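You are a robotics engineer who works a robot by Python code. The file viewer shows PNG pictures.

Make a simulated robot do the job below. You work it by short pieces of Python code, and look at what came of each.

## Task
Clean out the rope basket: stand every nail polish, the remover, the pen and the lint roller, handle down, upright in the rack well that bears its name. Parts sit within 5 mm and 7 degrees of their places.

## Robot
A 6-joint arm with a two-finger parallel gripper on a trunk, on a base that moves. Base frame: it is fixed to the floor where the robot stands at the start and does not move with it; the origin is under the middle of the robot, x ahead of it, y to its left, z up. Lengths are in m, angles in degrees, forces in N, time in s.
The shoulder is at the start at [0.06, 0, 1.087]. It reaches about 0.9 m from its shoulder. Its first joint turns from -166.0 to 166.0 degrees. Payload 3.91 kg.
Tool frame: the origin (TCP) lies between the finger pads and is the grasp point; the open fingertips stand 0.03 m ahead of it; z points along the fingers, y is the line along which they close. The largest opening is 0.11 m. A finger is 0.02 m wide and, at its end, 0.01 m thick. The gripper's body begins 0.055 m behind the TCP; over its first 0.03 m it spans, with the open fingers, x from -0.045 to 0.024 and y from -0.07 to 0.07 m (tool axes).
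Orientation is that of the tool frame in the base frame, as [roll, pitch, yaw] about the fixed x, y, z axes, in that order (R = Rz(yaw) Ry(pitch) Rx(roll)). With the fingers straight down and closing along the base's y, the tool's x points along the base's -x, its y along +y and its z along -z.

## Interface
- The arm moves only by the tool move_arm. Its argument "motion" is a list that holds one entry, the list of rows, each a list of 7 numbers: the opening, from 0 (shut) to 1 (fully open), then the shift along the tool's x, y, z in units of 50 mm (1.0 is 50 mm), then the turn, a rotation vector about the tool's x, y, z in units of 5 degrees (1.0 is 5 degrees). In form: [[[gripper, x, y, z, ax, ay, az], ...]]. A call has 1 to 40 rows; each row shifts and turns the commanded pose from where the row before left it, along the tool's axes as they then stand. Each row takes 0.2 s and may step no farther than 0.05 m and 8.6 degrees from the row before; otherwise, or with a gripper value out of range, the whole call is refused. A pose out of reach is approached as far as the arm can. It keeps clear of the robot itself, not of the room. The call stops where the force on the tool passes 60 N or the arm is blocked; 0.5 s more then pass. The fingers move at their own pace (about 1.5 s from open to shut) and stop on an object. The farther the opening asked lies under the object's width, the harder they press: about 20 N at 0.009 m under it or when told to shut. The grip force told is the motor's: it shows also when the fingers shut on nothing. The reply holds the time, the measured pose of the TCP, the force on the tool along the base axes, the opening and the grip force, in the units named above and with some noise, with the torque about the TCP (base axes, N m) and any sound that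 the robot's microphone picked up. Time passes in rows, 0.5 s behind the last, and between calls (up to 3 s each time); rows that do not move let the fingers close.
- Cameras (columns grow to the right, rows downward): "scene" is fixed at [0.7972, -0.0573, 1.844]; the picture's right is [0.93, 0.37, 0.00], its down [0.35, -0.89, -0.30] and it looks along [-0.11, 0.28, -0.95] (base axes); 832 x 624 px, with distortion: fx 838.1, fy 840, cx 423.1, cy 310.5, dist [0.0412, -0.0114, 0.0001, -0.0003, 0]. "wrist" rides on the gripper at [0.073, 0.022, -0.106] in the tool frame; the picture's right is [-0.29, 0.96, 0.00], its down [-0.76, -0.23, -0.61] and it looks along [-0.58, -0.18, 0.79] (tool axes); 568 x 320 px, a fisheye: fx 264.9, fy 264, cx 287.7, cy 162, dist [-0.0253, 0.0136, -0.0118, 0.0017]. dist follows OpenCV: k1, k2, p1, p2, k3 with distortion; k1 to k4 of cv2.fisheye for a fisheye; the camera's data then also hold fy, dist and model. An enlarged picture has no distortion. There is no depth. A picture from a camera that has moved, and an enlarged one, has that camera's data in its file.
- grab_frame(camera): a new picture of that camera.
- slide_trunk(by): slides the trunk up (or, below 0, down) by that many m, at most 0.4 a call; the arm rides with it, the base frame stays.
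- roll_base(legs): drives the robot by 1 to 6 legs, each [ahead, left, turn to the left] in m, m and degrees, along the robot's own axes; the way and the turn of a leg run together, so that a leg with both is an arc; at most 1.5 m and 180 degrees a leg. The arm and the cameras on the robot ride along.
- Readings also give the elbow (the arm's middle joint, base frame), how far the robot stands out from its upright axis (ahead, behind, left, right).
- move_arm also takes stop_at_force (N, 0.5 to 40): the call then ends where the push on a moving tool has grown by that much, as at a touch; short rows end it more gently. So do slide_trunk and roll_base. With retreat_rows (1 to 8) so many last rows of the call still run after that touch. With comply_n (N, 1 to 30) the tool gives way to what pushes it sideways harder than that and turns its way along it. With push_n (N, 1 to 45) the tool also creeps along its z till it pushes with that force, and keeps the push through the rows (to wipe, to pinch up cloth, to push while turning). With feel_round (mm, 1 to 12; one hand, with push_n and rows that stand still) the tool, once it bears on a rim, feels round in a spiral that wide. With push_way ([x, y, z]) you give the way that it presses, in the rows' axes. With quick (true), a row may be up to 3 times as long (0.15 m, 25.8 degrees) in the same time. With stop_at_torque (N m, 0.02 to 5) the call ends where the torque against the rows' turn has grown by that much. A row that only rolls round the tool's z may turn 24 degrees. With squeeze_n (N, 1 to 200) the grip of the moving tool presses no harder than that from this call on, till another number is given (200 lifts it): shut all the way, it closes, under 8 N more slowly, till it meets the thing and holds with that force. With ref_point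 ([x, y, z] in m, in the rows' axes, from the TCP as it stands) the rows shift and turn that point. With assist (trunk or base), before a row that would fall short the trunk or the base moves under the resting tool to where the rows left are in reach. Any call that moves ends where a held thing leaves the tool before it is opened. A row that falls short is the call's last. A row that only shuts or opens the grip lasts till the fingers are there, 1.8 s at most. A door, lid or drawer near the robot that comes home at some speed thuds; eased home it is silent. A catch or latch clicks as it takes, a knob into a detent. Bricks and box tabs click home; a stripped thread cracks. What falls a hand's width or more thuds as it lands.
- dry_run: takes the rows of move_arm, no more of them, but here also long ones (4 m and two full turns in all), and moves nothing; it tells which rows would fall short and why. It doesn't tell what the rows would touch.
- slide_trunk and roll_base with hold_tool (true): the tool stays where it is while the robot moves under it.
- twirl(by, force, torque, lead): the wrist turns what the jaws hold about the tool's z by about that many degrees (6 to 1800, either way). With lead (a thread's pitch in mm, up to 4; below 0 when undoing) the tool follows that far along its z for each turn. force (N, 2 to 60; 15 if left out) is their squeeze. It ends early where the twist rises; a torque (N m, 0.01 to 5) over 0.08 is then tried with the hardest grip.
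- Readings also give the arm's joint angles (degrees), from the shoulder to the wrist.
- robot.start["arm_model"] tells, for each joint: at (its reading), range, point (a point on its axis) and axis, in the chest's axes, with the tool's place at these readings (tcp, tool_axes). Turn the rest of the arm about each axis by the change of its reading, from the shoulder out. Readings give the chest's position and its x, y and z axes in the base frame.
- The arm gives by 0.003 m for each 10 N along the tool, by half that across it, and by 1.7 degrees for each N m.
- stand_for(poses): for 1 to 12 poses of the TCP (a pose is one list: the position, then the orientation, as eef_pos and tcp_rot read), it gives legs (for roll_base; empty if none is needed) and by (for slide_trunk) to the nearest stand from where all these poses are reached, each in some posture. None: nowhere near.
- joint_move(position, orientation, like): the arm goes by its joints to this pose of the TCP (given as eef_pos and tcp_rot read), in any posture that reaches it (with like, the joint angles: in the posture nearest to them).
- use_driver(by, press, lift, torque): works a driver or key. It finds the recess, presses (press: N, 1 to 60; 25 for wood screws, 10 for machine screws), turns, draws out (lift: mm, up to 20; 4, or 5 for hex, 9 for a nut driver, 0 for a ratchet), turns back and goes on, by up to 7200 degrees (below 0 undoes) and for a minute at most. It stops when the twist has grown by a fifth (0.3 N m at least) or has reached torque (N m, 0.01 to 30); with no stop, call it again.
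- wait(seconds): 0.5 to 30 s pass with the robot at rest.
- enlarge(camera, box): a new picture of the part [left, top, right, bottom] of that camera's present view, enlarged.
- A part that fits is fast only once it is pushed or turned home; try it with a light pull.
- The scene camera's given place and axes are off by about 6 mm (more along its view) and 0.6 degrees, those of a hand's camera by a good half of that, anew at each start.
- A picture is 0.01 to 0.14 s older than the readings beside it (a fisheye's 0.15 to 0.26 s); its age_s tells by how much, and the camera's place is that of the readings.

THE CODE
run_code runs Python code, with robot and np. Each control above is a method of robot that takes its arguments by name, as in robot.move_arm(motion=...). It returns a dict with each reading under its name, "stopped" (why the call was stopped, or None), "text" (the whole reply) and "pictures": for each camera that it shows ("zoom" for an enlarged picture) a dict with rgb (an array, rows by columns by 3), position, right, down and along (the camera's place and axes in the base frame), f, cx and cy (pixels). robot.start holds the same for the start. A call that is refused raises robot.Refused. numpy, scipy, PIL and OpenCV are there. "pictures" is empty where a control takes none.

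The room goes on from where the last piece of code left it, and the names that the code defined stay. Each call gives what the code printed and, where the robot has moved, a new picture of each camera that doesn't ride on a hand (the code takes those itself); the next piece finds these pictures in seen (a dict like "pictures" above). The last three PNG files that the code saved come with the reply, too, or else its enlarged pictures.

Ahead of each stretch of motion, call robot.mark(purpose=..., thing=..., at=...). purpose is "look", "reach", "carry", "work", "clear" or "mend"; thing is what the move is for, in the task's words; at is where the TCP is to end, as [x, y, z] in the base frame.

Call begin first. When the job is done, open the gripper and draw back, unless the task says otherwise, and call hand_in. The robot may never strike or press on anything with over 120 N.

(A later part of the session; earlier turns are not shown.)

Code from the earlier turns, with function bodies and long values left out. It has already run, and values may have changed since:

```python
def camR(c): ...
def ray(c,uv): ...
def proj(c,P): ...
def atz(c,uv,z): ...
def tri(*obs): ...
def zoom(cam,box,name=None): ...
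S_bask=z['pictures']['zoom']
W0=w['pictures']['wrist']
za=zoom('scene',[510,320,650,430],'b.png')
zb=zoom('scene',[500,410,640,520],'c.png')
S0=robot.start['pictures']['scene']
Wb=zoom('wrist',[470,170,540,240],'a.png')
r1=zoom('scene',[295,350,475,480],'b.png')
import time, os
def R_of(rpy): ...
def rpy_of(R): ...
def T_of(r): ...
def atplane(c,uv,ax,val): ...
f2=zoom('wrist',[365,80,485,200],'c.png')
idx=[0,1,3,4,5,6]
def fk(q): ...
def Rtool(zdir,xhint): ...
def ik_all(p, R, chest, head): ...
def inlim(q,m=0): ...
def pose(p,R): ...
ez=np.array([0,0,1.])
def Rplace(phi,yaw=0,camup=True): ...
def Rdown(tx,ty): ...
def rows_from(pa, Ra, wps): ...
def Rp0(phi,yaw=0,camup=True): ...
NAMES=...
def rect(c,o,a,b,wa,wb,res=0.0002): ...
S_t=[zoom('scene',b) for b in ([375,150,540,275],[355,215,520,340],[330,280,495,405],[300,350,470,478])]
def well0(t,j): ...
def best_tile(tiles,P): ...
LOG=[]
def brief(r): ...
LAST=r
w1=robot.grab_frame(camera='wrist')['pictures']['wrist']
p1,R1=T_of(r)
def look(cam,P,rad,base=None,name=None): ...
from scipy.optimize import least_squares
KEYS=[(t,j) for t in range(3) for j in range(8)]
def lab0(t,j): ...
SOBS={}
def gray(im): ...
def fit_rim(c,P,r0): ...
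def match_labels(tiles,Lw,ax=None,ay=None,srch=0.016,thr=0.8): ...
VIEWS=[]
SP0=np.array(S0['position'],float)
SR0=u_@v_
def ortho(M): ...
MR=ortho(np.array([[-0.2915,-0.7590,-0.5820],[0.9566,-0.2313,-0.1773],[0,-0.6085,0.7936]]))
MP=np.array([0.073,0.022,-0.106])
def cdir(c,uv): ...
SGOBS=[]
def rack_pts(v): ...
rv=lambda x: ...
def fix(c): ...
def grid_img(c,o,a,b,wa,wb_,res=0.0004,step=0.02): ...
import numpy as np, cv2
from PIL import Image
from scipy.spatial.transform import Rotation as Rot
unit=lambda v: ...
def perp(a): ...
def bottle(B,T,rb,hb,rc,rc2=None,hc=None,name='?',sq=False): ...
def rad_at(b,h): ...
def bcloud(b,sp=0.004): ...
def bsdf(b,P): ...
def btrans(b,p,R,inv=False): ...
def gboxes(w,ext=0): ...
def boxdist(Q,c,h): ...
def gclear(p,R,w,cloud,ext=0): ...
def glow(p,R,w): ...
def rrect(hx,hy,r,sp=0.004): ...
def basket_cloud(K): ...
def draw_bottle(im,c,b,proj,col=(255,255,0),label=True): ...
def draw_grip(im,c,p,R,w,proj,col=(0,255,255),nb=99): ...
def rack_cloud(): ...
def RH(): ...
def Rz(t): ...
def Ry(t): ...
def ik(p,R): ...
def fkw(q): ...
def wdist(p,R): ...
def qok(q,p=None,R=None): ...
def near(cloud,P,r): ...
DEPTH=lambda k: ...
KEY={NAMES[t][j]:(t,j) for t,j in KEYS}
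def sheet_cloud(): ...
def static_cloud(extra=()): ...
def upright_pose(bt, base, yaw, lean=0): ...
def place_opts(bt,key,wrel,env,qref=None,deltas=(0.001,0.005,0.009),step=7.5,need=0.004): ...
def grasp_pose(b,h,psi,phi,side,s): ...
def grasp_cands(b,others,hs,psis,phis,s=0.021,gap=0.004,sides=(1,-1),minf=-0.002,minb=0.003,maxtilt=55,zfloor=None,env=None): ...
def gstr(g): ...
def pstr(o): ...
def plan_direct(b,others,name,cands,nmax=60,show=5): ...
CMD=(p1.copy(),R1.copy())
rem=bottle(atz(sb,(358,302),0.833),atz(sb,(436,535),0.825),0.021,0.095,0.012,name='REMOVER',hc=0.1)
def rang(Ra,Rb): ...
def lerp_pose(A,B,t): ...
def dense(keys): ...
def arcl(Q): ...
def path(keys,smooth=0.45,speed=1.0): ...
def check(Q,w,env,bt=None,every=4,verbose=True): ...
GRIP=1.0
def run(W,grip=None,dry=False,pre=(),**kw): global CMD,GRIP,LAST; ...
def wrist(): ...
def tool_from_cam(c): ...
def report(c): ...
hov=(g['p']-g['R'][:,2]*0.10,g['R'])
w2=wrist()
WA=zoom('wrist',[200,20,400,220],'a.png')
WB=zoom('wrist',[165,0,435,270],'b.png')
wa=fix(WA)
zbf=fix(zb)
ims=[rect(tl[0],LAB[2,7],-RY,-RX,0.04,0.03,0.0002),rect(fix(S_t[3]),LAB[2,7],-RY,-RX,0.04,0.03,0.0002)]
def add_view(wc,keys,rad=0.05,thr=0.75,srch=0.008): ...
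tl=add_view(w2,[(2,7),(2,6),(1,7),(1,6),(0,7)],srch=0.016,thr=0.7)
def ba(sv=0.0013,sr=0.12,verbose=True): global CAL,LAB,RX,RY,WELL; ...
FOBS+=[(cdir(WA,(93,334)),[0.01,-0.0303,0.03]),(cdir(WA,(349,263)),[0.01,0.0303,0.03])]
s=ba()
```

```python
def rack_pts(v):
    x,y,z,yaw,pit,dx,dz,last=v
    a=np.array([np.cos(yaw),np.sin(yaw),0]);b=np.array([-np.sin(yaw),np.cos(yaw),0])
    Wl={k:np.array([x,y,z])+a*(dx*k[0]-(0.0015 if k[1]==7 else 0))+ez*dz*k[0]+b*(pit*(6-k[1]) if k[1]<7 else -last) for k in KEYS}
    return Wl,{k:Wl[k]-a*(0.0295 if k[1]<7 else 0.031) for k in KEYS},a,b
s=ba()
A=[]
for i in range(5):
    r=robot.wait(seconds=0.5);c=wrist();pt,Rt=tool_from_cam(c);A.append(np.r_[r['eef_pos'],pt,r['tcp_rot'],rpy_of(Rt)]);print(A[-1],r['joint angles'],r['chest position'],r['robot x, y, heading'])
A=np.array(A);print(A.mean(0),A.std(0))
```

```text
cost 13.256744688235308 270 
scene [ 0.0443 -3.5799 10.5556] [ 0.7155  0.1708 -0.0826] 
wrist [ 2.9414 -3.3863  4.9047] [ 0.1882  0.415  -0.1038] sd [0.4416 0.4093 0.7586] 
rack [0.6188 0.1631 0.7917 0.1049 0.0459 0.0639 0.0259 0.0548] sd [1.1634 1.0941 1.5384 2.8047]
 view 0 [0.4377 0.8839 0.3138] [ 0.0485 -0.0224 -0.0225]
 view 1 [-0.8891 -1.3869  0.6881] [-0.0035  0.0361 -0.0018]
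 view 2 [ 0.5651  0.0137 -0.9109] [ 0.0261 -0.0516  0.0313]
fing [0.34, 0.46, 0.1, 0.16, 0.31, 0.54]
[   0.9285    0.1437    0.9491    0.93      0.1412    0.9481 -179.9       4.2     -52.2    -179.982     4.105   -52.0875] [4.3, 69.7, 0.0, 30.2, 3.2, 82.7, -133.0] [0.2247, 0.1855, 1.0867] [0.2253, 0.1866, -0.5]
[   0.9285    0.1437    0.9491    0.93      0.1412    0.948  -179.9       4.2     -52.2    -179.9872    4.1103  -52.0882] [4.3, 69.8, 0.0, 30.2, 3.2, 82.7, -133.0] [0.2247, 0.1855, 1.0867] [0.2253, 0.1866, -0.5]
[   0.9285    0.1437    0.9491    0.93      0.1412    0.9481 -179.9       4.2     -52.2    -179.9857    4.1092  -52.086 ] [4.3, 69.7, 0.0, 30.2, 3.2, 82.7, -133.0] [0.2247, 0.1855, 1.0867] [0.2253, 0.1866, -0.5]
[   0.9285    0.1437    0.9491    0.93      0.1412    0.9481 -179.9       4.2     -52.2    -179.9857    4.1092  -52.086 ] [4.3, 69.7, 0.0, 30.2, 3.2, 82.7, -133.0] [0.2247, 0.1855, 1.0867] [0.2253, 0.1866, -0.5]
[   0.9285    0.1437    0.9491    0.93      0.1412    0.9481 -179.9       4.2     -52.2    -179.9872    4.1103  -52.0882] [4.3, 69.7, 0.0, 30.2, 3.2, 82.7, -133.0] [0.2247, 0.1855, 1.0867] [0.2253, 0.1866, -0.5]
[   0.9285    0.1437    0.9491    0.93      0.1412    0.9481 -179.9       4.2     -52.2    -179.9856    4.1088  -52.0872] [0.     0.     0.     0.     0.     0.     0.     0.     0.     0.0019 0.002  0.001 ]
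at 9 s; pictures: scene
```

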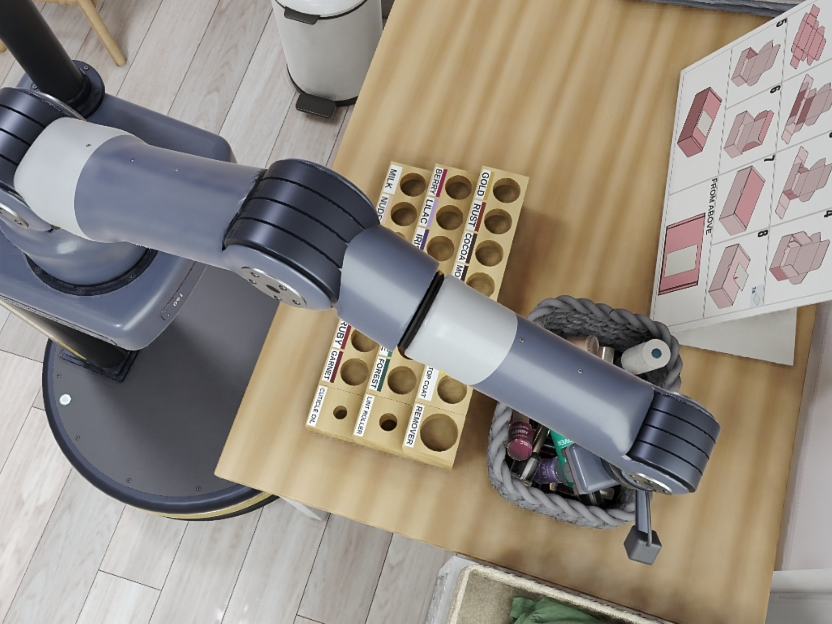

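```python
src=r'''
RM_=np.diag([0.0008**2]*3+[np.radians(0.1)**2]*3)
def skew(v): return np.array([[0,-v[2],v[1]],[v[2],0,-v[0]],[-v[1],v[0],0]])
def meas(r,c):
    pa,Ra=T_of(r);pb,Rb=tool_from_cam(c);return lerp_pose((pa,Ra),(pb,Rb),0.5)
def kf_move(pose_):
    global CMD,PCOV
    Fm=np.eye(6);Fm[:3,3:]=-skew(pose_[0]-CMD[0]);PCOV=Fm@PCOV@Fm.T+np.diag([0.0003**2]*3+[np.radians(0.03)**2]*3);CMD=(pose_[0].copy(),pose_[1].copy())
def kf_update(m,reset=False):
    global CMD,PCOV
    y=np.r_[m[0]-CMD[0],Rot.from_matrix(m[1]@CMD[1].T).as_rotvec()]
    if reset: CMD=m;PCOV=RM_.copy();return y
    Kg=PCOV@np.linalg.inv(PCOV+RM_);d=Kg@y;CMD=(CMD[0]+d[:3],rv(d[3:])@CMD[1]);PCOV=(np.eye(6)-Kg)@PCOV;return y
def fix(c,tool=None):
    d=dict(c);pos,R=c['raw'] if 'raw' in c else(np.array(c['position']),camR(c));d['raw']=(pos,R);d['fixed']=True
    if tool is not None: d['tool']=tool
    if np.linalg.norm(pos-SP0)<0.002: p=SP0+SR0@CAL[0:3];R=SR0@rv(CAL[3:6])
    else:
        if 'tool' in d: pos=d['tool'][0]+d['tool'][1]@MP;R=d['tool'][1]@MR
        Rv=ortho(R);p=pos+Rv@CAL[6:9];R=Rv@rv(CAL[9:12])
    d['position']=p;d['right'],d['down'],d['along']=R.T
    return d
def run(W,grip=None,dry=False,pre=(),upd=True,**kw):
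    global LAST,GRIP,WC
    g=[GRIP]*len(W) if grip is None else([grip]*len(W) if np.isscalar(grip) else list(grip))
    wp=[(CMD[0],CMD[1],x) for x in pre]+[(p,R,gi) for (p,R),gi in zip(W,g)]
    if dry:
        st=int(np.ceil(len(wp)/40));sub=wp[::-1][::st][::-1]
        r=robot.dry_run(motion=[rows_from(*CMD,sub)]);print('dry',len(wp),r['text']);return 'every row is in reach' in r['text']
    while wp:
        part,wp=wp[:40],wp[40:]
        r=robot.move_arm(motion=[rows_from(*CMD,part)],**kw);LAST=r;GRIP=part[-1][2];brief(r)
        kf_move(part[-1]);WC=wrist();m=meas(r,WC)
        e=np.linalg.norm(m[0]-CMD[0]);er=rang(m[1],CMD[1]);bad=bool(r['stopped']) or e>0.006 or er>2
        Fn=np.linalg.norm(r['contact_force'])
        if bad or(upd and Fn<4): y=kf_update(m,bad)
        else: y=np.r_[m[0]-CMD[0],Rot.from_matrix(m[1]@CMD[1].T).as_rotvec()]
        print('   %s dev mm'%('!!' if bad else ''),np.round(y[:3]*1e3,1),'deg',np.round(np.degrees(y[3:]),2))
        if bad: return False
    return True
def wl(P,rad,name=None):
    c=fix(look('wrist',P,rad,fix(WC,CMD),name),CMD);return c
def sl(P,rad,name=None):
    return fix(look('scene',P,rad,fix(S0),name))
def over(c,bs,name=None,grip=None,col=(255,255,0),label=True):
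    im=c['rgb'].copy()
    for b in bs: draw_bottle(im,c,b,proj,col,label)
    if grip is not None: draw_grip(im,c,*grip,proj,nb=4)
    if name: Image.fromarray(im).save(name)
    return im
def side_by(ims,name):
    H=max(i.shape[0] for i in ims)
    Image.fromarray(np.hstack([np.vstack([i,np.zeros((H-i.shape[0],i.shape[1],3),'u1')]) for i in ims])).save(name)
'''
open('mot2.py','w').write(src); exec(src)
import re
def brief(r):
    LOG.append({k:v for k,v in r.items() if k!='pictures'})
    print('t',r.get('clock'),'stop:',r['stopped'],'| p',r['eef_pos'],'F',r['contact_force'],'w',r['width'],'gf',r['gripper_force'],'q',[round(x) for x in np.array(r['joint angles'])[idx]],'cz',r['chest position'][2])
    extra=[l for l in r['text'].split('\n') if not any(l.startswith(k) for k in('clock','eef_pos','tcp_rot','contact_force','torque','width','gripper_force','joint','elbow','trunk travel','robot x','stands out','chest'))]
    if extra: print('   ',' | '.join(extra))
m1=meas(LOG[0],w1); E=m1[1]@R1.T
CMD=m1;PCOV=RM_.copy();kf_move((m1[0]+E@(hov[0]-p1),E@hov[1]));WC=w2;print(kf_update(meas(LAST,w2)),CMD[0])
P2=CMD
for V,tp in((VIEWS[0],meas(robot.start,W0)),(VIEWS[1],m1),(VIEWS[2],P2)):
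    V['pos']=tp[0]+tp[1]@MP;V['R']=tp[1]@MR
s=ba(0.0009,0.1)
sb=fix(S_bask);zaf=fix(za);zbf=fix(zb);wa=fix(WA,P2);wb=fix(Wb)
print('100ml',tri((zbf,(402,110)),(wa,(301,358))),tri((zbf,(402,110)),(wb,(101,283))))
print('Fernwash F',tri((zbf,(521,247)),(wa,(229,272))))
print('base',tri((sb,(359,300)),(wa,(303,402))),'cap bottom',tri((zbf,(517,445)),(wa,(226,142))))
print('table corner',tri((fix(S0),(216.5,474)),(fix(w2,P2),(1087/2,181/2))),'rack foot',tri((fix(r1),(62,385)),(fix(f2),(351,138))))
print('roller top',tri((sb,(596,158)),(wb,(319,363))),'rim',tri((sb,(484,53)),(wb,(406,273))))
```

```text
[-0.0021 -0.0015  0.0028  0.0023  0.0013 -0.0022] [0.9302 0.1431 0.9475]
cost 13.321444881399973 270 
scene [ 0.3844 -4.6456  9.1415] [ 0.7315  0.1578 -0.1704] 
wrist [ 2.7873 -3.3985  4.7322] [ 0.1842  0.4847 -0.1753] sd [0.4126 0.3923 0.747 ] 
rack [0.6182 0.1643 0.7911 0.1064 0.046  0.064  0.026  0.0549] sd [0.925  0.798  1.222  2.4682]
 view 0 [ 0.2567  0.5261 -0.1603] [-0.0008  0.0009  0.0252]
 view 1 [-0.591  -0.5346  0.544 ] [ 0.019   0.0211 -0.037 ]
 view 2 [ 0.38   -0.2096 -0.3325] [ 0.0121 -0.0229  0.0349]
fing [0.4, 0.41, 0.22, 0.18, 0.34, 0.56]
100ml (array([0.889 , 0.1783, 0.8642]), [0.2, 0.2]) (array([0.8899, 0.1796, 0.8562]), [0.6, 0.6])
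Fernwash F (array([0.9217, 0.1635, 0.8502]), [0.3, 0.3])
base (array([0.8767, 0.2002, 0.8582]), [0.9, 0.9]) cap bottom (array([0.9356, 0.1279, 0.8363]), [0.1, 0.1])
table corner (array([ 0.5036, -0.0158,  0.7592]), [0.1, 0.1]) rack foot (array([0.5889, 0.0772, 0.759 ]), [0.2, 0.2])
roller top (array([0.9532, 0.2924, 0.8981]), [0.4, 0.4]) rim (array([0.8914, 0.3287, 0.8815]), [0.2, 0.2])
at 9 s; pictures: none, as the robot has not moved
```

```python
src=r'''
def fitb(obs,init,prior=None,verbose=True,fixdims=False):
    # obs: (cam,station,uv[,uv2]); station b0,b1,c0,c1; one uv = centre, two = outline corners; 'bs','cs' = points on the outline
    b0=dict(init);n,m=perp(b0['a']);keys=['L','rb','hb','rc','rc2','hc'];sg=dict(L=.006,rb=.0015,hb=.004,rc=.0015,rc2=.0015,hc=.004)
    if fixdims: sg={k:v/10 for k,v in sg.items()}
    if prior: sg.update(prior)
    O=[(o[0],o[1],np.atleast_2d(ray(o[0],list(o[2:])))) for o in obs]
    def mk(x):
        b=dict(b0);b['B']=b0['B']+x[:3];b['a']=unit(b0['a']+x[3]*n+x[4]*m)
        for i,k in enumerate(keys): b[k]=b0[k]+x[5+i]
        return b
    def res(x):
        b=mk(x);out=[x[:3]/sg.get('B',0.05),x[3:5]/sg.get('a',1.0),x[5:]/np.array([sg[k] for k in keys])]
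        if 'z' in sg: out.append([((b['B']+b['a']*b['hb']/2)[2]-sg['z'][0])/sg['z'][1]])
        if 'plane' in sg: out.append([(b['B']+b['a']*sg['plane'][2]-sg['plane'][0])@sg['plane'][1]/0.0004,b['a']@sg['plane'][1]/0.012])
        for c,stn,D in O:
            if stn in('bs','cs'):
                for d in D:
                    v=unit(np.cross(b['a'],d));w_=c['position']-b['B'];k=b['a']@d;h=(w_@b['a']-k*(w_@d))/(1-k*k)
                    r=b['rb'] if stn=='bs' else rad_at(b,max(h,b['hc']));out.append([(abs(v@w_)-r)/0.0004])
                continue
            h,r={'b0':(0,b['rb']),'b1':(b['hb'],b['rb']),'c0':(b['hc'],b['rc']),'c1':(b['L'],b['rc2'])}[stn]
            C=b['B']+h*b['a']-c['position'];vd=unit(C);v=unit(np.cross(b['a'],vd));u=np.cross(vd,v)
            e=np.array([d*(C@vd)/(d@vd)-C for d in D]);mid=e.mean(0)
            out.append([mid@v/0.0005,mid@u/(0.0015 if stn=='b1' else 0.0009)])
            if len(D)==2 and not(b['sq'] and stn[0]=='b'): out.append([(abs((e[0]-e[1])@v)/2-r)/0.0003])
        return np.concatenate(out)
    s=least_squares(res,np.zeros(11),x_scale=np.r_[[.001]*3,.02,.02,[.001]*6],loss='soft_l1');b=mk(s.x)
    sd=np.sqrt(np.diag(np.linalg.inv(s.jac.T@s.jac)))
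    if verbose: print(bstr(b),'cost %.1f sdB'%s.cost,np.round(sd[:3]*1e3,1),'sda',np.round(np.degrees(sd[3:5]),1))
    return b
def bstr(b): return '%s B%s T%s elev%.0f L%.1f rb%.1f hb%.1f rc%.1f/%.1f hc%.1f'%(b['name'],np.round(b['B'],4),np.round(b['B']+b['a']*b['L'],4),np.degrees(np.arcsin(b['a'][2])),*(b[k]*1e3 for k in('L','rb','hb','rc','rc2','hc')))
def rough(c,uvB,uvT,name,zB=0.81,zT=None,L=0.074,rb=0.015,hb=0.04,rc=0.0085,rc2=None,sq=False):
    B=atz(c,uvB,zB);T=atz(c,uvT,zB if zT is None else zT)
    return bottle(B,B+unit(T-B)*L,rb,hb,rc,rc2,name=name,sq=sq)
'''
open('fit.py','w').write(src); exec(src)
ZT=0.759
rem=fitb([(wa,'bs',(174,197),(251,405),(298,165),(352,383)),(wa,'c0',(190,153),(262,128)),(wa,'b0',(254,411),(353,388)),
 (zbf,'bs',(277,40),(394,405),(490,8),(597,362)),(zbf,'c0',(455,462),(578,428)),(zbf,'c1',(478,548),(604,520)),(sb,'b0',(316,310),(403,286))],rem,dict(rb=.004,rc=.004,rc2=.004,L=.02,hc=.02))
rem['hb']=rem['hc']-0.005
H={}
H['ink']=fitb([(zaf,'c1',(395,400),(455,355)),(zaf,'c0',(480,513),(547,465)),(sb,'b0',(500,355)),(wa,'c1',(222,457),(253,428)),(wa,'c0',(174,402),(203,377)),(wa,'b0',(120,312))],rough(sb,(500,355),(411,246),'ink',0.83,0.846,sq=True))
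H['gold']=fitb([(zaf,'b0',(110,470)),(zaf,'c0',(240,365),(272,433)),(zaf,'c1',(372,319),(392,368)),(wa,'bs',(355,365),(345,431)),(wa,'b0',(376,364),(385,425))],rough(zaf,(110,470),(382,343),'gold',0.85,0.81))
H['berry']=fitb([(zbf,'b0',(60,225),(198,232)),(zbf,'c0',(88,60),(182,65)),(wa,'b0',(465,287))],rough(zbf,(129,227),(135,0),'berry',0.855,0.80))
H['lilac']=fitb([(zbf,'b0',(345,268),(365,417)),(zbf,'b1',(235,280),(238,420)),(wa,'b0',(305,148),(325,237)),(wa,'b1',(372,137),(385,200))],rough(zbf,(355,342),(150,355),'lilac',0.83,0.80))
H['iris']=fitb([(zbf,'b0',(555,122)),(wa,'b0',(185,300))],rough(zbf,(555,122),(490,400),'iris',0.80,0.80),dict(a=0.1))
H['rust']=fitb([(zbf,'b0',(705,290)),(zbf,'c0',(718,112),(795,120)),(wa,'b0',(103,212)),(wa,'c0',(68,312),(108,318))],rough(zbf,(705,290),(775,0),'rust',0.83,0.80,sq=True))
side_by([over(sb,[rem]+list(H.values()))[:,150:680],over(wa,[rem]+list(H.values()))],'a.png')
```

```text
REMOVER B[0.8757 0.2038 0.8505] T[0.9478 0.1147 0.8249] elev-13 L117.5 rb21.1 hb95.0 rc12.7/13.2 hc98.0 cost 14.5 sdB [1.4 2.2 3.6] sda [0.5 2.9]
ink B[0.9509 0.2073 0.8262] T[0.8898 0.2369 0.8503] elev20 L72.0 rb15.0 hb40.0 rc8.3/8.4 hc41.3 cost 4.8 sdB [0.6 1.2 2.4] sda [1.2 2.6]
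gold B[0.8362 0.1985 0.8378] T[0.8816 0.2514 0.814 ] elev-19 L73.7 rb13.6 hb40.0 rc8.0/5.8 hc38.3 cost 8.7 sdB [1.9 2.2 1.6] sda [1.  4.5]
berry B[0.8456 0.1371 0.855 ] T[0.8289 0.2011 0.8219] elev-27 L74.0 rb14.0 hb40.0 rc9.8/8.5 hc42.1 cost 1.0 sdB [0.5 1.  1.3] sda [1.5 8. ]
lilac B[0.8992 0.137  0.8251] T[0.8507 0.1226 0.7711] elev-47 L74.0 rb14.9 hb38.8 rc8.5/8.5 hc42.0 cost 14.8 sdB [0.7 0.9 2.4] sda [1.8 3.4]
iris B[0.926  0.202  0.8086] T[0.9312 0.1282 0.8086] elev0 L74.0 rb15.0 hb40.0 rc8.5/8.5 hc42.0 cost 1.5 sdB [0.5 1.8 3.6] sda [5.9 5.7]
rust B[0.9675 0.1796 0.8041] T[0.9589 0.2424 0.8422] elev31 L74.0 rb15.0 hb40.0 rc7.8/8.5 hc40.6 cost 1.2 sdB [0.6 1.5 3.9] sda [ 3.1 20.3]
at 9 s; pictures: a.png
```

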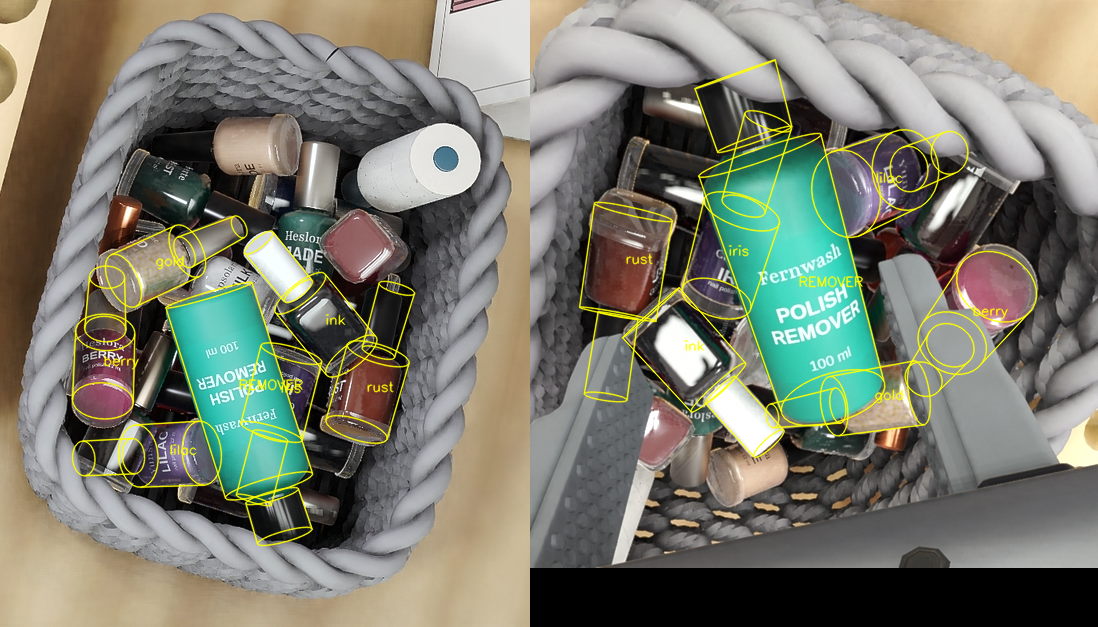

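```python
rem=fitb([(wa,'bs',(174,197),(251,405),(298,165),(352,383)),(wa,'c0',(190,153),(262,128)),(wa,'b0',(254,411),(353,388)),
 (zbf,'bs',(277,40),(394,405),(490,8),(597,362)),(zbf,'c0',(455,462),(578,428)),(zbf,'c1',(478,548),(604,520)),(sb,'b0',(316,310),(403,286)),(wb,'bs',(85,310),(120,297),(153,285))],rem,dict(rb=.004,rc=.004,rc2=.004,L=.02,hc=.02))
rem['hb']=rem['hc']-0.005
Image.fromarray(over(wb,[rem,H['ink']])[200:400,0:300]).resize((900,600),Image.BICUBIC).save('a.png')
BK=dict(x=0.8985,y=0.2115,yaw=0.105,hx=0.080,hy=0.1095,hx0=0.073,hy0=0.102,r=0.032,zf=0.766,zt=0.884)
ims=[]
for c in(sb,fix(WB,P2)):
    im=c['rgb'].copy();cl=basket_cloud(BK)
    for P in proj(c,cl[(cl[:,2]>0.8825)|(cl[:,2]<0.767)|(np.abs(cl[:,2]-0.878)<0.0005)]): cv2.circle(im,tuple(np.int32(P)),1,(255,0,0),-1)
    ims.append(im)
side_by([ims[0][:,150:680],ims[1]],'b.png')
rol=bottle(atz(sb,(490,192),0.775),np.array([0.9532,0.2924,0.8981]),0.009,0.05,0.0165,hc=0.052,name='ROLLER')
H['rust']=rough(zbf,(705,290),(775,0),'rust',0.825,0.80,sq=True)
oth=list(H.values())+[rol]
cs=grasp_cands(rem,oth,np.arange(0.045,0.086,0.005),[-15,-10,-5,0,5,10,15],[80,85,90,95,100],s=0.02,gap=0.004,sides=(-1,));res=plan_direct(rem,oth,'REMOVER',cs,show=8)
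```

```text
REMOVER B[0.8754 0.205  0.8468] T[0.947  0.1137 0.8321] elev-7 L116.9 rb21.1 hb93.0 rc12.5/13.1 hc98.5 cost 17.0 sdB [2.  2.6 0.8] sda [0.3 1.2]
21.9 h45 psi5 phi85 side-1 tilt13 w50 fs15.0 fo2.9 db15.0 q[3, 79, 27, 6, 85, -133] sc12.3 || yaw40 dl1 df9.2 db10.3 wd0.36 q[35, 73, 98, 104, 83, 8] sc12.5
21.1 h45 psi5 phi90 side-1 tilt9 w50 fs15.0 fo2.1 db15.0 q[2, 76, 33, 2, 79, -131] sc11.6 || yaw50 dl1 df9.5 db15.0 wd0.40 q[36, 77, 89, 94, 89, 14] sc12.5
21.1 h45 psi0 phi80 side-1 tilt17 w50 fs15.0 fo2.3 db15.0 q[6, 79, 28, 12, 85, -136] sc11.5 || yaw30 dl1 df8.4 db15.0 wd0.32 q[32, 70, 106, 117, 78, 3] sc12.5
20.8 h45 psi0 phi85 side-1 tilt12 w50 fs15.0 fo1.9 db15.0 q[4, 76, 34, 9, 78, -135] sc11.2 || yaw40 dl1 df9.2 db10.3 wd0.36 q[35, 73, 98, 104, 83, 8] sc12.5
20.7 h45 psi10 phi95 side-1 tilt10 w50 fs15.0 fo1.8 db15.0 q[0, 77, 32, -4, 80, -128] sc11.1 || yaw50 dl1 df7.1 db12.5 wd0.40 q[36, 80, 87, 95, 94, 13] sc12.5
20.5 h45 psi-5 phi80 side-1 tilt18 w50 fs15.0 fo1.8 db15.0 q[7, 76, 34, 16, 79, -140] sc11.0 || yaw30 dl1 df8.4 db15.0 wd0.32 q[32, 70, 106, 117, 78, 3] sc12.5
20.4 h45 psi10 phi90 side-1 tilt12 w50 fs15.0 fo1.6 db15.0 q[1, 80, 26, -1, 86, -130] sc10.9 || yaw50 dl1 df9.5 db15.0 wd0.40 q[36, 77, 89, 94, 89, 14] sc12.5
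20.3 h45 psi0 phi90 side-1 tilt7 w50 fs15.0 fo1.5 db15.0 q[3, 73, 40, 6, 72, -134] sc10.9 || yaw50 dl1 df9.5 db15.0 wd0.40 q[36, 77, 89, 94, 89, 14] sc12.5
at 9 s; pictures: a.png, b.png
```

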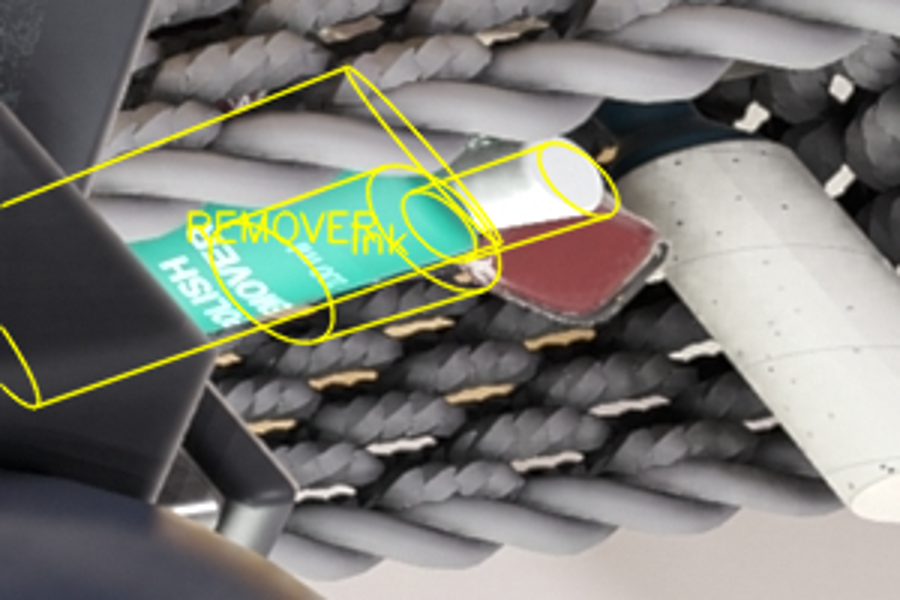

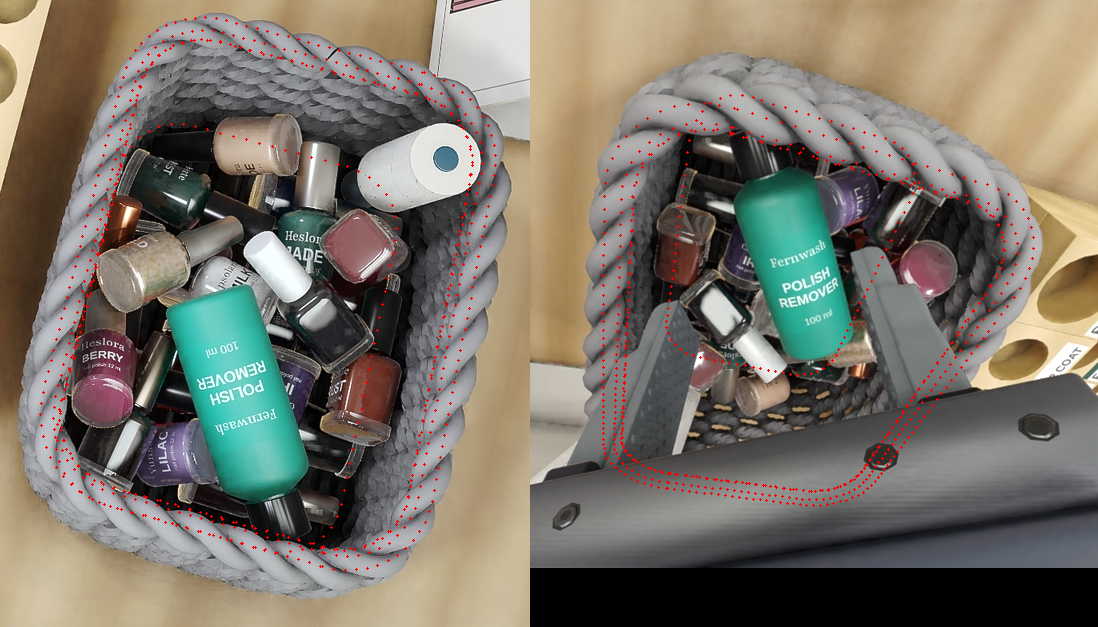

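```python
BK.update(x=0.8995,hx=0.081,hx0=0.078,hy0=0.106)
cs=grasp_cands(rem,oth,[0.047],[4],[88],s=0.018,gap=0.004,sides=(-1,),minf=-0.004);res=plan_direct(rem,oth,'REMOVER',cs)
g=res[0][1];G=(g['p'],g['R'])
def back(P,d,up=0): return (P[0]-P[1][:,2]*d+ez*up,P[1])
robot.mark(purpose='reach',thing='remover',at=g['p'].tolist())
Wp,Q=path([CMD,back(G,0.06)+('l',),back(G,0.035)+('l',)],speed=0.6);check(Q,g['w'],static_cloud(oth))
run(Wp,g['w']/0.11)
def lin_rows(B,step=0.005):
    n=int(np.ceil(max(np.linalg.norm(B[0]-CMD[0])/step,rang(B[1],CMD[1])/1.5,1)));return [lerp_pose(CMD,B,(i+1)/n) for i in range(n)]
Wp=lin_rows(G)
ok=run(Wp,stop_at_force=10)
if ok: run([CMD],0.0,upd=False)
Image.fromarray(WC['rgb']).resize((1136,640)).save('a.png')
```

```text
18.4 h47 psi4 phi88 side-1 tilt10 w50 fs15.0 fo-0.1 db15.0 q[3, 77, 32, 4, 80, -133] sc8.9 || yaw50 dl1 df11.6 db15.0 wd0.40 q[35, 76, 90, 94, 87, 14] sc12.5
clear finger 15.0@0.00 body 15.0@0.00 held 15.0@0.00 arm 158.4@0.96 badq 0
t 10.7 stop: None | p [0.9132, 0.1636, 0.8935] F [-0.4, 0.4, 0.6] w 0.0499 gf 0.1 q [3, 75, 29, 4, 85, -133] cz 1.0867
    dev mm [ 0.5  0.2 -0.1] deg [0.09 0.12 0.14]
t 12.5 stop: None | p [0.9074, 0.1666, 0.8575] F [-0.6, 0.4, 0.6] w 0.05 gf 0.0 q [3, 77, 32, 4, 80, -133] cz 1.0867
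    dev mm [ 0.1 -0.6 -0.9] deg [0.09 0.11 0.14]
t 13.5 stop: None | p [0.907, 0.1667, 0.858] F [-0.3, 0.5, -0.1] w 0.0398 gf 19.9 q [3, 77, 32, 4, 80, -132] cz 1.0867
    mean force: [-0.67, 0.31, 0.51]
    dev mm [ 0.3 -0.  -0.3] deg [-0.36 -0.15  0.15]
at 14 s; pictures: scene, a.png
```

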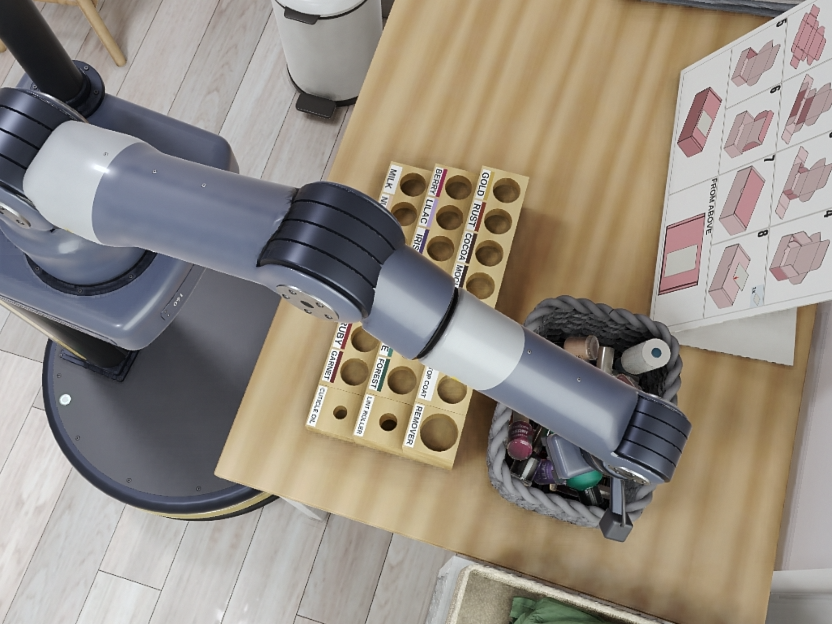

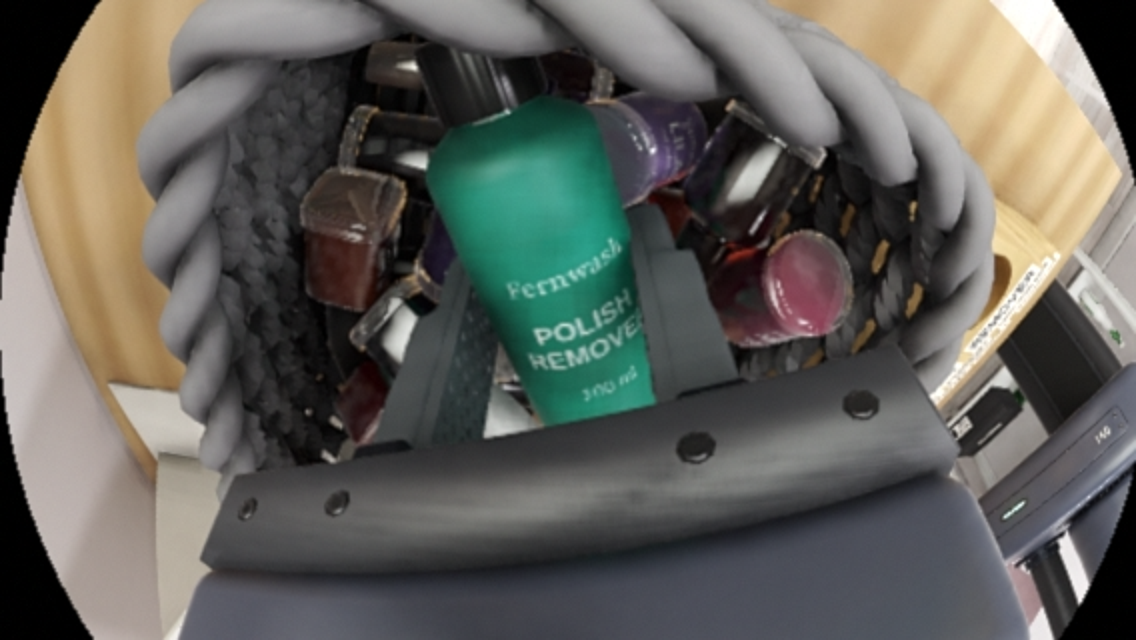

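```python
src=r'''
def up(P,d,off=(0,0,0)): return (P[0]+ez*d+np.array(off),P[1])
def lift_pose(G,bt,env,w):
    # way out of the basket with the most room
    best=None;low=bcloud(btrans(bt,*G))[:,2].min();H_=max(0.05,BK['zt']+0.012-min(low,glow(G[0],G[1],w)[0]))
    e=near(env,G[0],0.33)
    for t in(1,0.5,0):
        for ox in(-0.012,0,0.012):
            for oy in(-0.012,0,0.012):
                d=-G[1][:,2]/-G[1][2,2]*t+ez*(1-t);v=d*H_+ox*RX+oy*RY;sc=1
                if not qok(ik(G[0]+v,G[1])): continue
                for f in(0.15,0.3,0.45,0.6,0.8,1):
                    p=G[0]+v*f;df,db=gclear(p,G[1],w,e);e2=near(e,p,0.14);do=float(bsdf(btrans(bt,p,G[1]),e2).min()) if len(e2) else 1
                    sc=min(sc,df+0.002,db,do+0.003*(1.5-f),0.010)
                sc-=np.hypot(ox,oy)*0.08+abs(t-0.75)*0.0005
                if best is None or sc>best[0]: best=(sc,(G[0]+v,G[1]))
    return best[1]
def carry_path(G,bt,Pp,env,w,lift=None,verbose=True):
    # from the grasp G to the pose Pp over the well
    Lf=lift_pose(G,bt,env,w) if lift is None else lift;best=None
    qa,qb=ik(*Lf),ik(*Pp)
    for mode in('m','j'):
      for hv in(0.0,0.025,0.05,0.08,0.11):
        for rot_t in(0.5,0.3,0.7):
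            Pu=up(Pp,0.035);Rm=fkw(qa+(qb-qa)*rot_t)[1];pm=(Lf[0]+Pu[0])/2;pm[2]=max(Lf[0][2],Pu[0][2])+hv
            if ik(pm,Rm) is None: continue
            keys=[G,Lf+('l',),(pm,Rm,mode),Pu+(mode,),Pp+('l',)]
            try: W,Q=path(keys)
            except AssertionError: continue
            s0=int(len(Q)*0.14);s1=int(len(Q)*0.93)
            wr,bad=check(Q[s0:s1],w,env,bt,every=8,verbose=False)
            sc=min(min(wr),0.012)*1000-bad*5-len(W)*0.25
            if best is None or sc>best[0]: best=(sc,W,Q)
            if min(wr)>=0.012 and not bad: break
        else: continue
        break
    if verbose: print('rows',len(best[1]),end=' ');check(best[2],w,env,bt)
    return best[1],best[2]
def over_well(o,key,gap=0.010): return (o['p']+ez*(DEPTH(key)-o['dl']+gap),o['R'])
'''
open('mot3.py','w').write(src); exec(src)
Wg=fix(zoom('wrist',[130,0,450,300]),CMD)
bt=btrans(rem,*G,inv=True);env=static_cloud([rol]);key=KEY['REMOVER']
os_=place_opts(bt,key,0.048,env,qref=ik(*G));[print(pstr(o)) for o in os_[:4]]
o=os_[0];Pp=over_well(o,key,0.012)
Wp,Q=carry_path(CMD,bt,Pp,env,0.04)
if run(Wp,dry=True):
    robot.mark(purpose='carry',thing='remover',at=o['p'].tolist())
    run(Wp)
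    cw=wl(WELL[key]+ez*0.05,0.09);cs_=sl(WELL[key]+ez*0.05,0.08)
    b=btrans(bt,*CMD);side_by([over(cs_,[b],grip=CMD+(0.04,)),over(cw,[b])],'a.png')
```

```text
yaw45 dl1 df11.6 db12.6 wd0.38 q[35, 75, 94, 99, 86, 11] sc9.6
yaw53 dl1 df11.6 db15.0 wd0.41 q[36, 76, 88, 91, 88, 16] sc9.5
yaw60 dl1 df11.6 db15.0 wd0.44 q[35, 77, 83, 84, 90, 20] sc9.4
yaw68 dl1 df11.6 db15.0 wd0.47 q[35, 78, 76, 78, 94, 25] sc9.4
rows 34 clear finger 15.0@0.00 body 15.0@0.00 held 0.2@0.00 arm 92.8@1.00 badq 0
dry 34 every row is in reach
t 20.9 stop: None | p [0.7381, 0.1073, 0.904] F [-0.5, 0.9, -2.1] w 0.0398 gf 19.5 q [35, 69, 97, 99, 86, 14] cz 1.0879
    dev mm [ 2.  -2.6  0.6] deg [-0.17 -0.13  0.17]
at 21 s; pictures: scene, a.png
```

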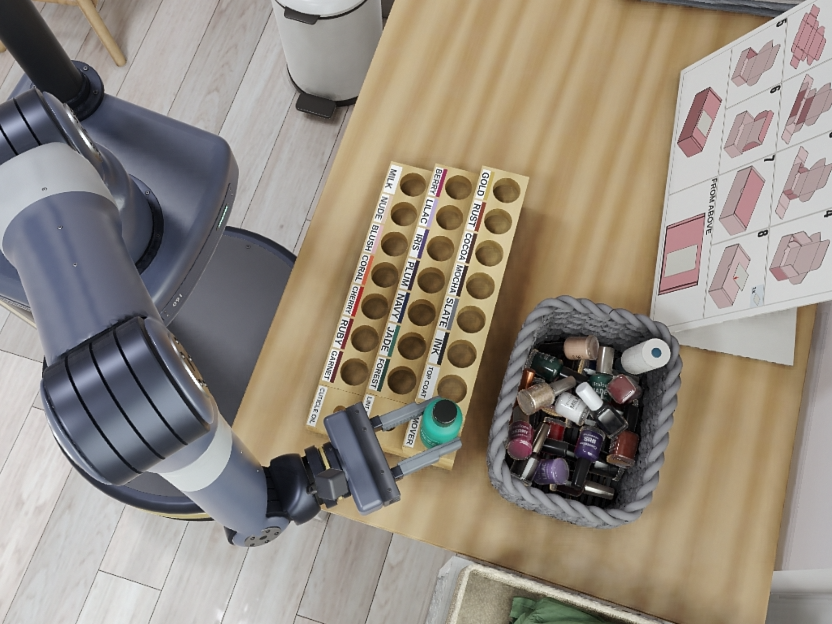

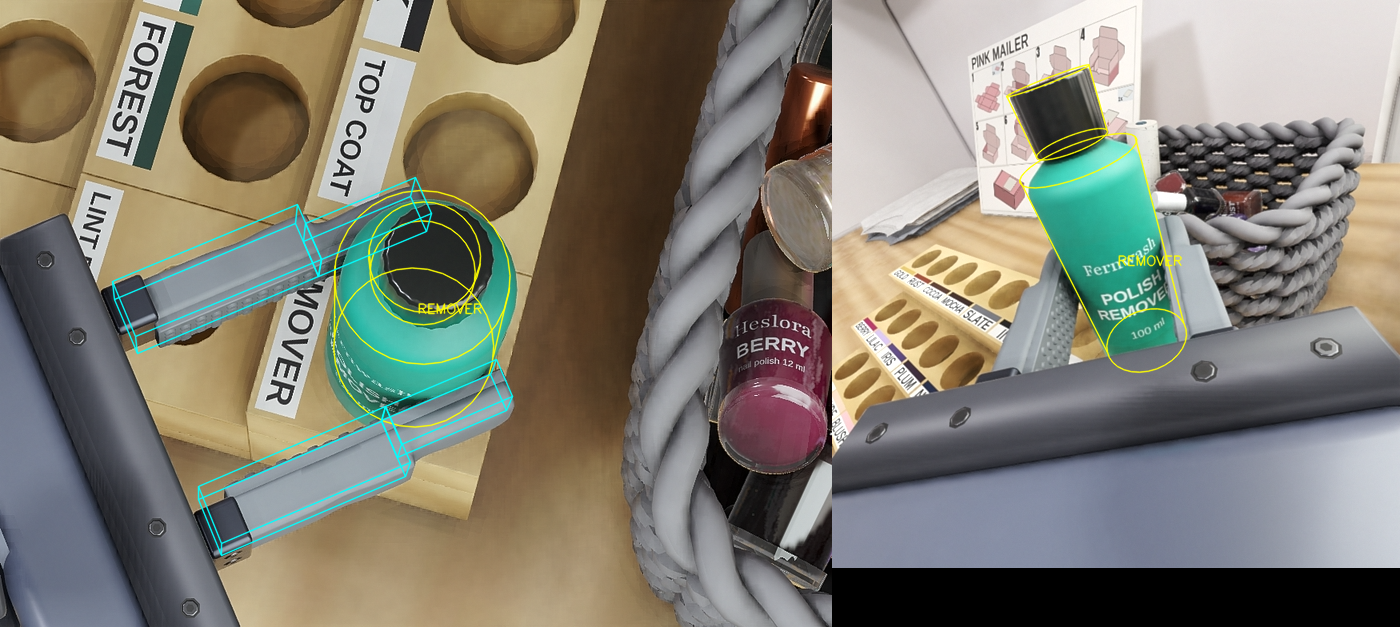

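```python
src=r'''
from scipy.optimize import minimize
def kf_move(pose_):
    global CMD,PCOV
    d=np.linalg.norm(pose_[0]-CMD[0]);a=rang(pose_[1],CMD[1])
    Fm=np.eye(6);Fm[:3,3:]=-skew(pose_[0]-CMD[0])
    PCOV=Fm@PCOV@Fm.T+np.diag([(0.0001+0.006*d+0.00002*a)**2]*3+[np.radians(0.03+0.3*d+0.002*a)**2]*3);CMD=(pose_[0].copy(),pose_[1].copy())
def pinproj(c,P):
    q=(P-c['position'])@camR(c);return np.stack([c['f']*q[...,0]/q[...,2]+c['cx'],c['f']*q[...,1]/q[...,2]+c['cy']],-1)
def outline(b,cp,parts='bcBT'):
    # outline points and tangents seen from cp
    a=b['a'];w_=cp-b['B'];hcam=w_@a;u=w_-a*hcam;D=np.linalg.norm(u);u=u/D;v=np.cross(a,u);P=[];T=[]
    def side(h0,h1,r0,r1,n):
        t=np.linspace(0.06,0.94,n)[:,None];r=r0+(r1-r0)*t;c_=r/D
        for s in(-1,1): P.append(b['B']+(h0+(h1-h0)*t)*a+r*(c_*u+s*np.sqrt(1-c_*c_)*v));T.append(np.tile(a,(n,1)))
    def arc(h,r,th):
        th=np.radians(th)[:,None];P.append(b['B']+h*a+r*(np.cos(th)*u+np.sin(th)*v));T.append(-np.sin(th)*u+np.cos(th)*v)
    fr=np.linspace(-70,70,10)
    if 'b' in parts: side(0.003,b['hb']-0.005,b['rb'],b['rb'],14)
    if 'c' in parts: side(b['hc'],b['L']-0.001,b['rc'],b['rc2'],14);arc(b['hc'],b['rc'],np.linspace(-60,60,6))
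    if 'T' in parts: arc(b['L'],b['rc2']-0.0004,fr+(180 if hcam>b['L'] else 0))
    if 'B' in parts: arc(0,b['rb']-0.0008,fr+(180 if hcam<0 else 0))
    return np.vstack(P),np.vstack(T)
def hidden(P,cp,grip):
    p,R,w=grip;c,h=gboxes(w);c,h=c[:10],h[:10]+0.0008;o=R.T@(cp-p);d=(P-p)@R-o;d=np.where(np.abs(d)<1e-9,1e-9,d)
    t1=((c-h)[:,None]-o)/d[None];t2=((c+h)[:,None]-o)/d[None];lo=np.minimum(t1,t2).max(2);hi=np.maximum(t1,t2).min(2)
    return((lo<hi)&(lo<1)&(hi>0)&(lo>0)).any(0)
def edges(c,sig):
    k=('E',round(sig,2))
    if k not in c:
        im=np.sqrt(c['rgb'].astype('f4')+4)*16;im=cv2.GaussianBlur(im,(0,0),sig);gx=cv2.Sobel(im,cv2.CV_32F,1,0)/8*sig*2.5;gy=cv2.Sobel(im,cv2.CV_32F,0,1)/8*sig*2.5
        c[k]=np.dstack([(gx*gx).sum(2),(gx*gy).sum(2),(gy*gy).sum(2)])
    return c[k]
def escore(b,cams,mm,parts,masks):
    s=0
    for c,mk in zip(cams,masks):
        P,T=outline(b,c['position'],parts);uv=pinproj(c,P);t=pinproj(c,P+T*0.001)-uv;t/=np.linalg.norm(t,axis=1)[:,None]
        J=cv2.remap(edges(c,c['sig'][mm]),uv[:,:1].astype('f4'),uv[:,1:].astype('f4'),cv2.INTER_LINEAR)[:,0]
        nn=J[:,0]*t[:,1]**2-2*J[:,1]*t[:,0]*t[:,1]+J[:,2]*t[:,0]**2;tt=J[:,0]+J[:,2]-nn
        e=np.sqrt(np.maximum(nn-tt,0));s+=(np.log1p(e/12)*mk).sum()
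    return s
def snap(b,cams,grip=None,inhand=False,dp=0.003,da=4,parts=None,dims=0.0004,n=1500,occ=(),verbose=True):
    parts=parts or('cT' if b['sq'] else 'bcBT');rng=np.random.default_rng(0)
    if inhand: e1=grip[1][:,1];e2=unit(np.cross(b['a'],e1));sg=np.array([dp,0.0006,dp,np.radians(0.8),np.radians(da)])
    else: e1,e2=perp(b['a']);sg=np.array([dp,dp,dp,np.radians(da),np.radians(da)])
    hm=b.get('hg',b['L']/2);M=b['B']+b['a']*hm;dk=['rb','rc','rc2','L','hc'];sd=np.array([1,1,1,3,3])*dims
    for c in cams:
        k=c['f']/((M-c['position'])@c['along']);c['sig']={mm:max(0.8,round(mm*0.001*k,1)) for mm in(0.9,0.3)}
    masks=[]
    for c in cams:
        P=outline(b,c['position'],parts)[0];mk=np.ones(len(P),bool) if grip is None else ~hidden(P,c['position'],grip)
        for o in occ:
            d=c['position']-P;d/=np.linalg.norm(d,axis=1)[:,None];S=P[:,None]+d[:,None]*np.arange(0.003,0.09,0.003)[None,:,None]
            mk&=bsdf(o,S.reshape(-1,3)).reshape(len(P),-1).min(1)>0
        masks.append(mk)
    def mk_(x):
        c=dict(b);y=x[:5]*sg;c['a']=unit(b['a']+y[3]*e1+y[4]*e2);c['B']=M+y[0]*b['a']+y[1]*e1+y[2]*e2-c['a']*hm
        if len(x)>5:
            for k,v in zip(dk,x[5:]*sd): c[k]=b[k]+v
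        return c
    f=lambda x,mm:-escore(mk_(x),cams,mm,parts,masks)+0.8*x@x
    X=np.vstack([np.zeros(5),rng.normal(size=(n,5))*0.8]);v=np.array([f(x,0.9) for x in X]);outs=[]
    for x in X[np.argsort(v)[:4]]:
        x=minimize(f,x,args=(0.9,),method='Nelder-Mead',options=dict(initial_simplex=np.vstack([x,x+np.eye(5)*0.25]),xatol=0.03,fatol=0.05)).x
        x=np.r_[x,np.zeros(5)];st=np.r_[np.full(5,0.1),np.full(5,0.6)]
        r=minimize(f,x,args=(0.3,),method='Nelder-Mead',options=dict(initial_simplex=np.vstack([x,x+np.diag(st)]),xatol=0.02,fatol=0.03,maxfev=900));outs.append((r.fun,r.x))
    fv,x=min(outs,key=lambda o:o[0]);c=mk_(x)
    if verbose: print(bstr(c),'score/pt %.2f'%(-fv/sum(m.sum() for m in masks)),'shift',np.round(x[:3]*sg[:3]*1e3,1),'turn',np.round(np.degrees(x[3:5]*sg[3:5]),1))
    return c
def center_in_hand(bt,h):
    c=dict(bt);M=bt['B']+bt['a']*h;M[1]=0;a=bt['a'].copy();a[1]=0;c['a']=unit(a);c['B']=M-c['a']*h;c['hg']=h;return c
def draw_well(im,c,key,col=(0,255,0)):
    r0=0.0183 if key[1]<7 else [0.0088,0.0113,0.023][key[0]];th=np.linspace(0,2*np.pi,33)
    cv2.polylines(im,[np.int32(proj(c,WELL[key]+r0*np.c_[np.cos(th),np.sin(th),0*th])*16)],True,col,1,cv2.LINE_AA,4);return im
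'''
open('snap.py','w').write(src); exec(src)
m=meas(LAST,WC);print(m[0],T_of(LAST)[0],tool_from_cam(WC)[0],CMD[0]);kf_update(m,True)
cw=fix(cw,CMD);t=time.time()
b=snap(btrans(center_in_hand(bt,0.047),*CMD),[cs_,cw],CMD+(0.04,),inhand=True);print(time.time()-t)
print('base off well',(b['B']-WELL[key])*1e3,'axis',b['a'])
side_by([draw_well(over(cs_,[b],grip=CMD+(0.04,),label=False),cs_,key),draw_well(over(cw,[b],label=False),cw,key)],'a.png')
tl=add_view(WC,[(2,0),(2,2),(2,4),(1,2),(1,3)],rad=0.045,thr=0.7)
Image.fromarray(tl[1]['rgb']).save('b.png')
cs0=sl([0.9,0.21,0.81],0.125,'c.png')
```

```text
[0.7391 0.1078 0.9033] [0.7381 0.1073 0.904 ] [0.7401 0.1084 0.9025] [0.7379 0.1093 0.9029]
REMOVER B[0.7497 0.1185 0.8548] T[0.7537 0.1234 0.9724] elev87 L117.8 rb21.4 hb93.5 rc12.8/12.8 hc98.3 score/pt 1.79 shift [-0.9 -0.3 -0.5] turn [-0.1  3. ]
1.6127581596374512
base off well [-0.1951 -4.6099 11.7107] axis [0.0339 0.0417 0.9986]
[]
at 21 s; pictures: a.png, b.png, c.png
```

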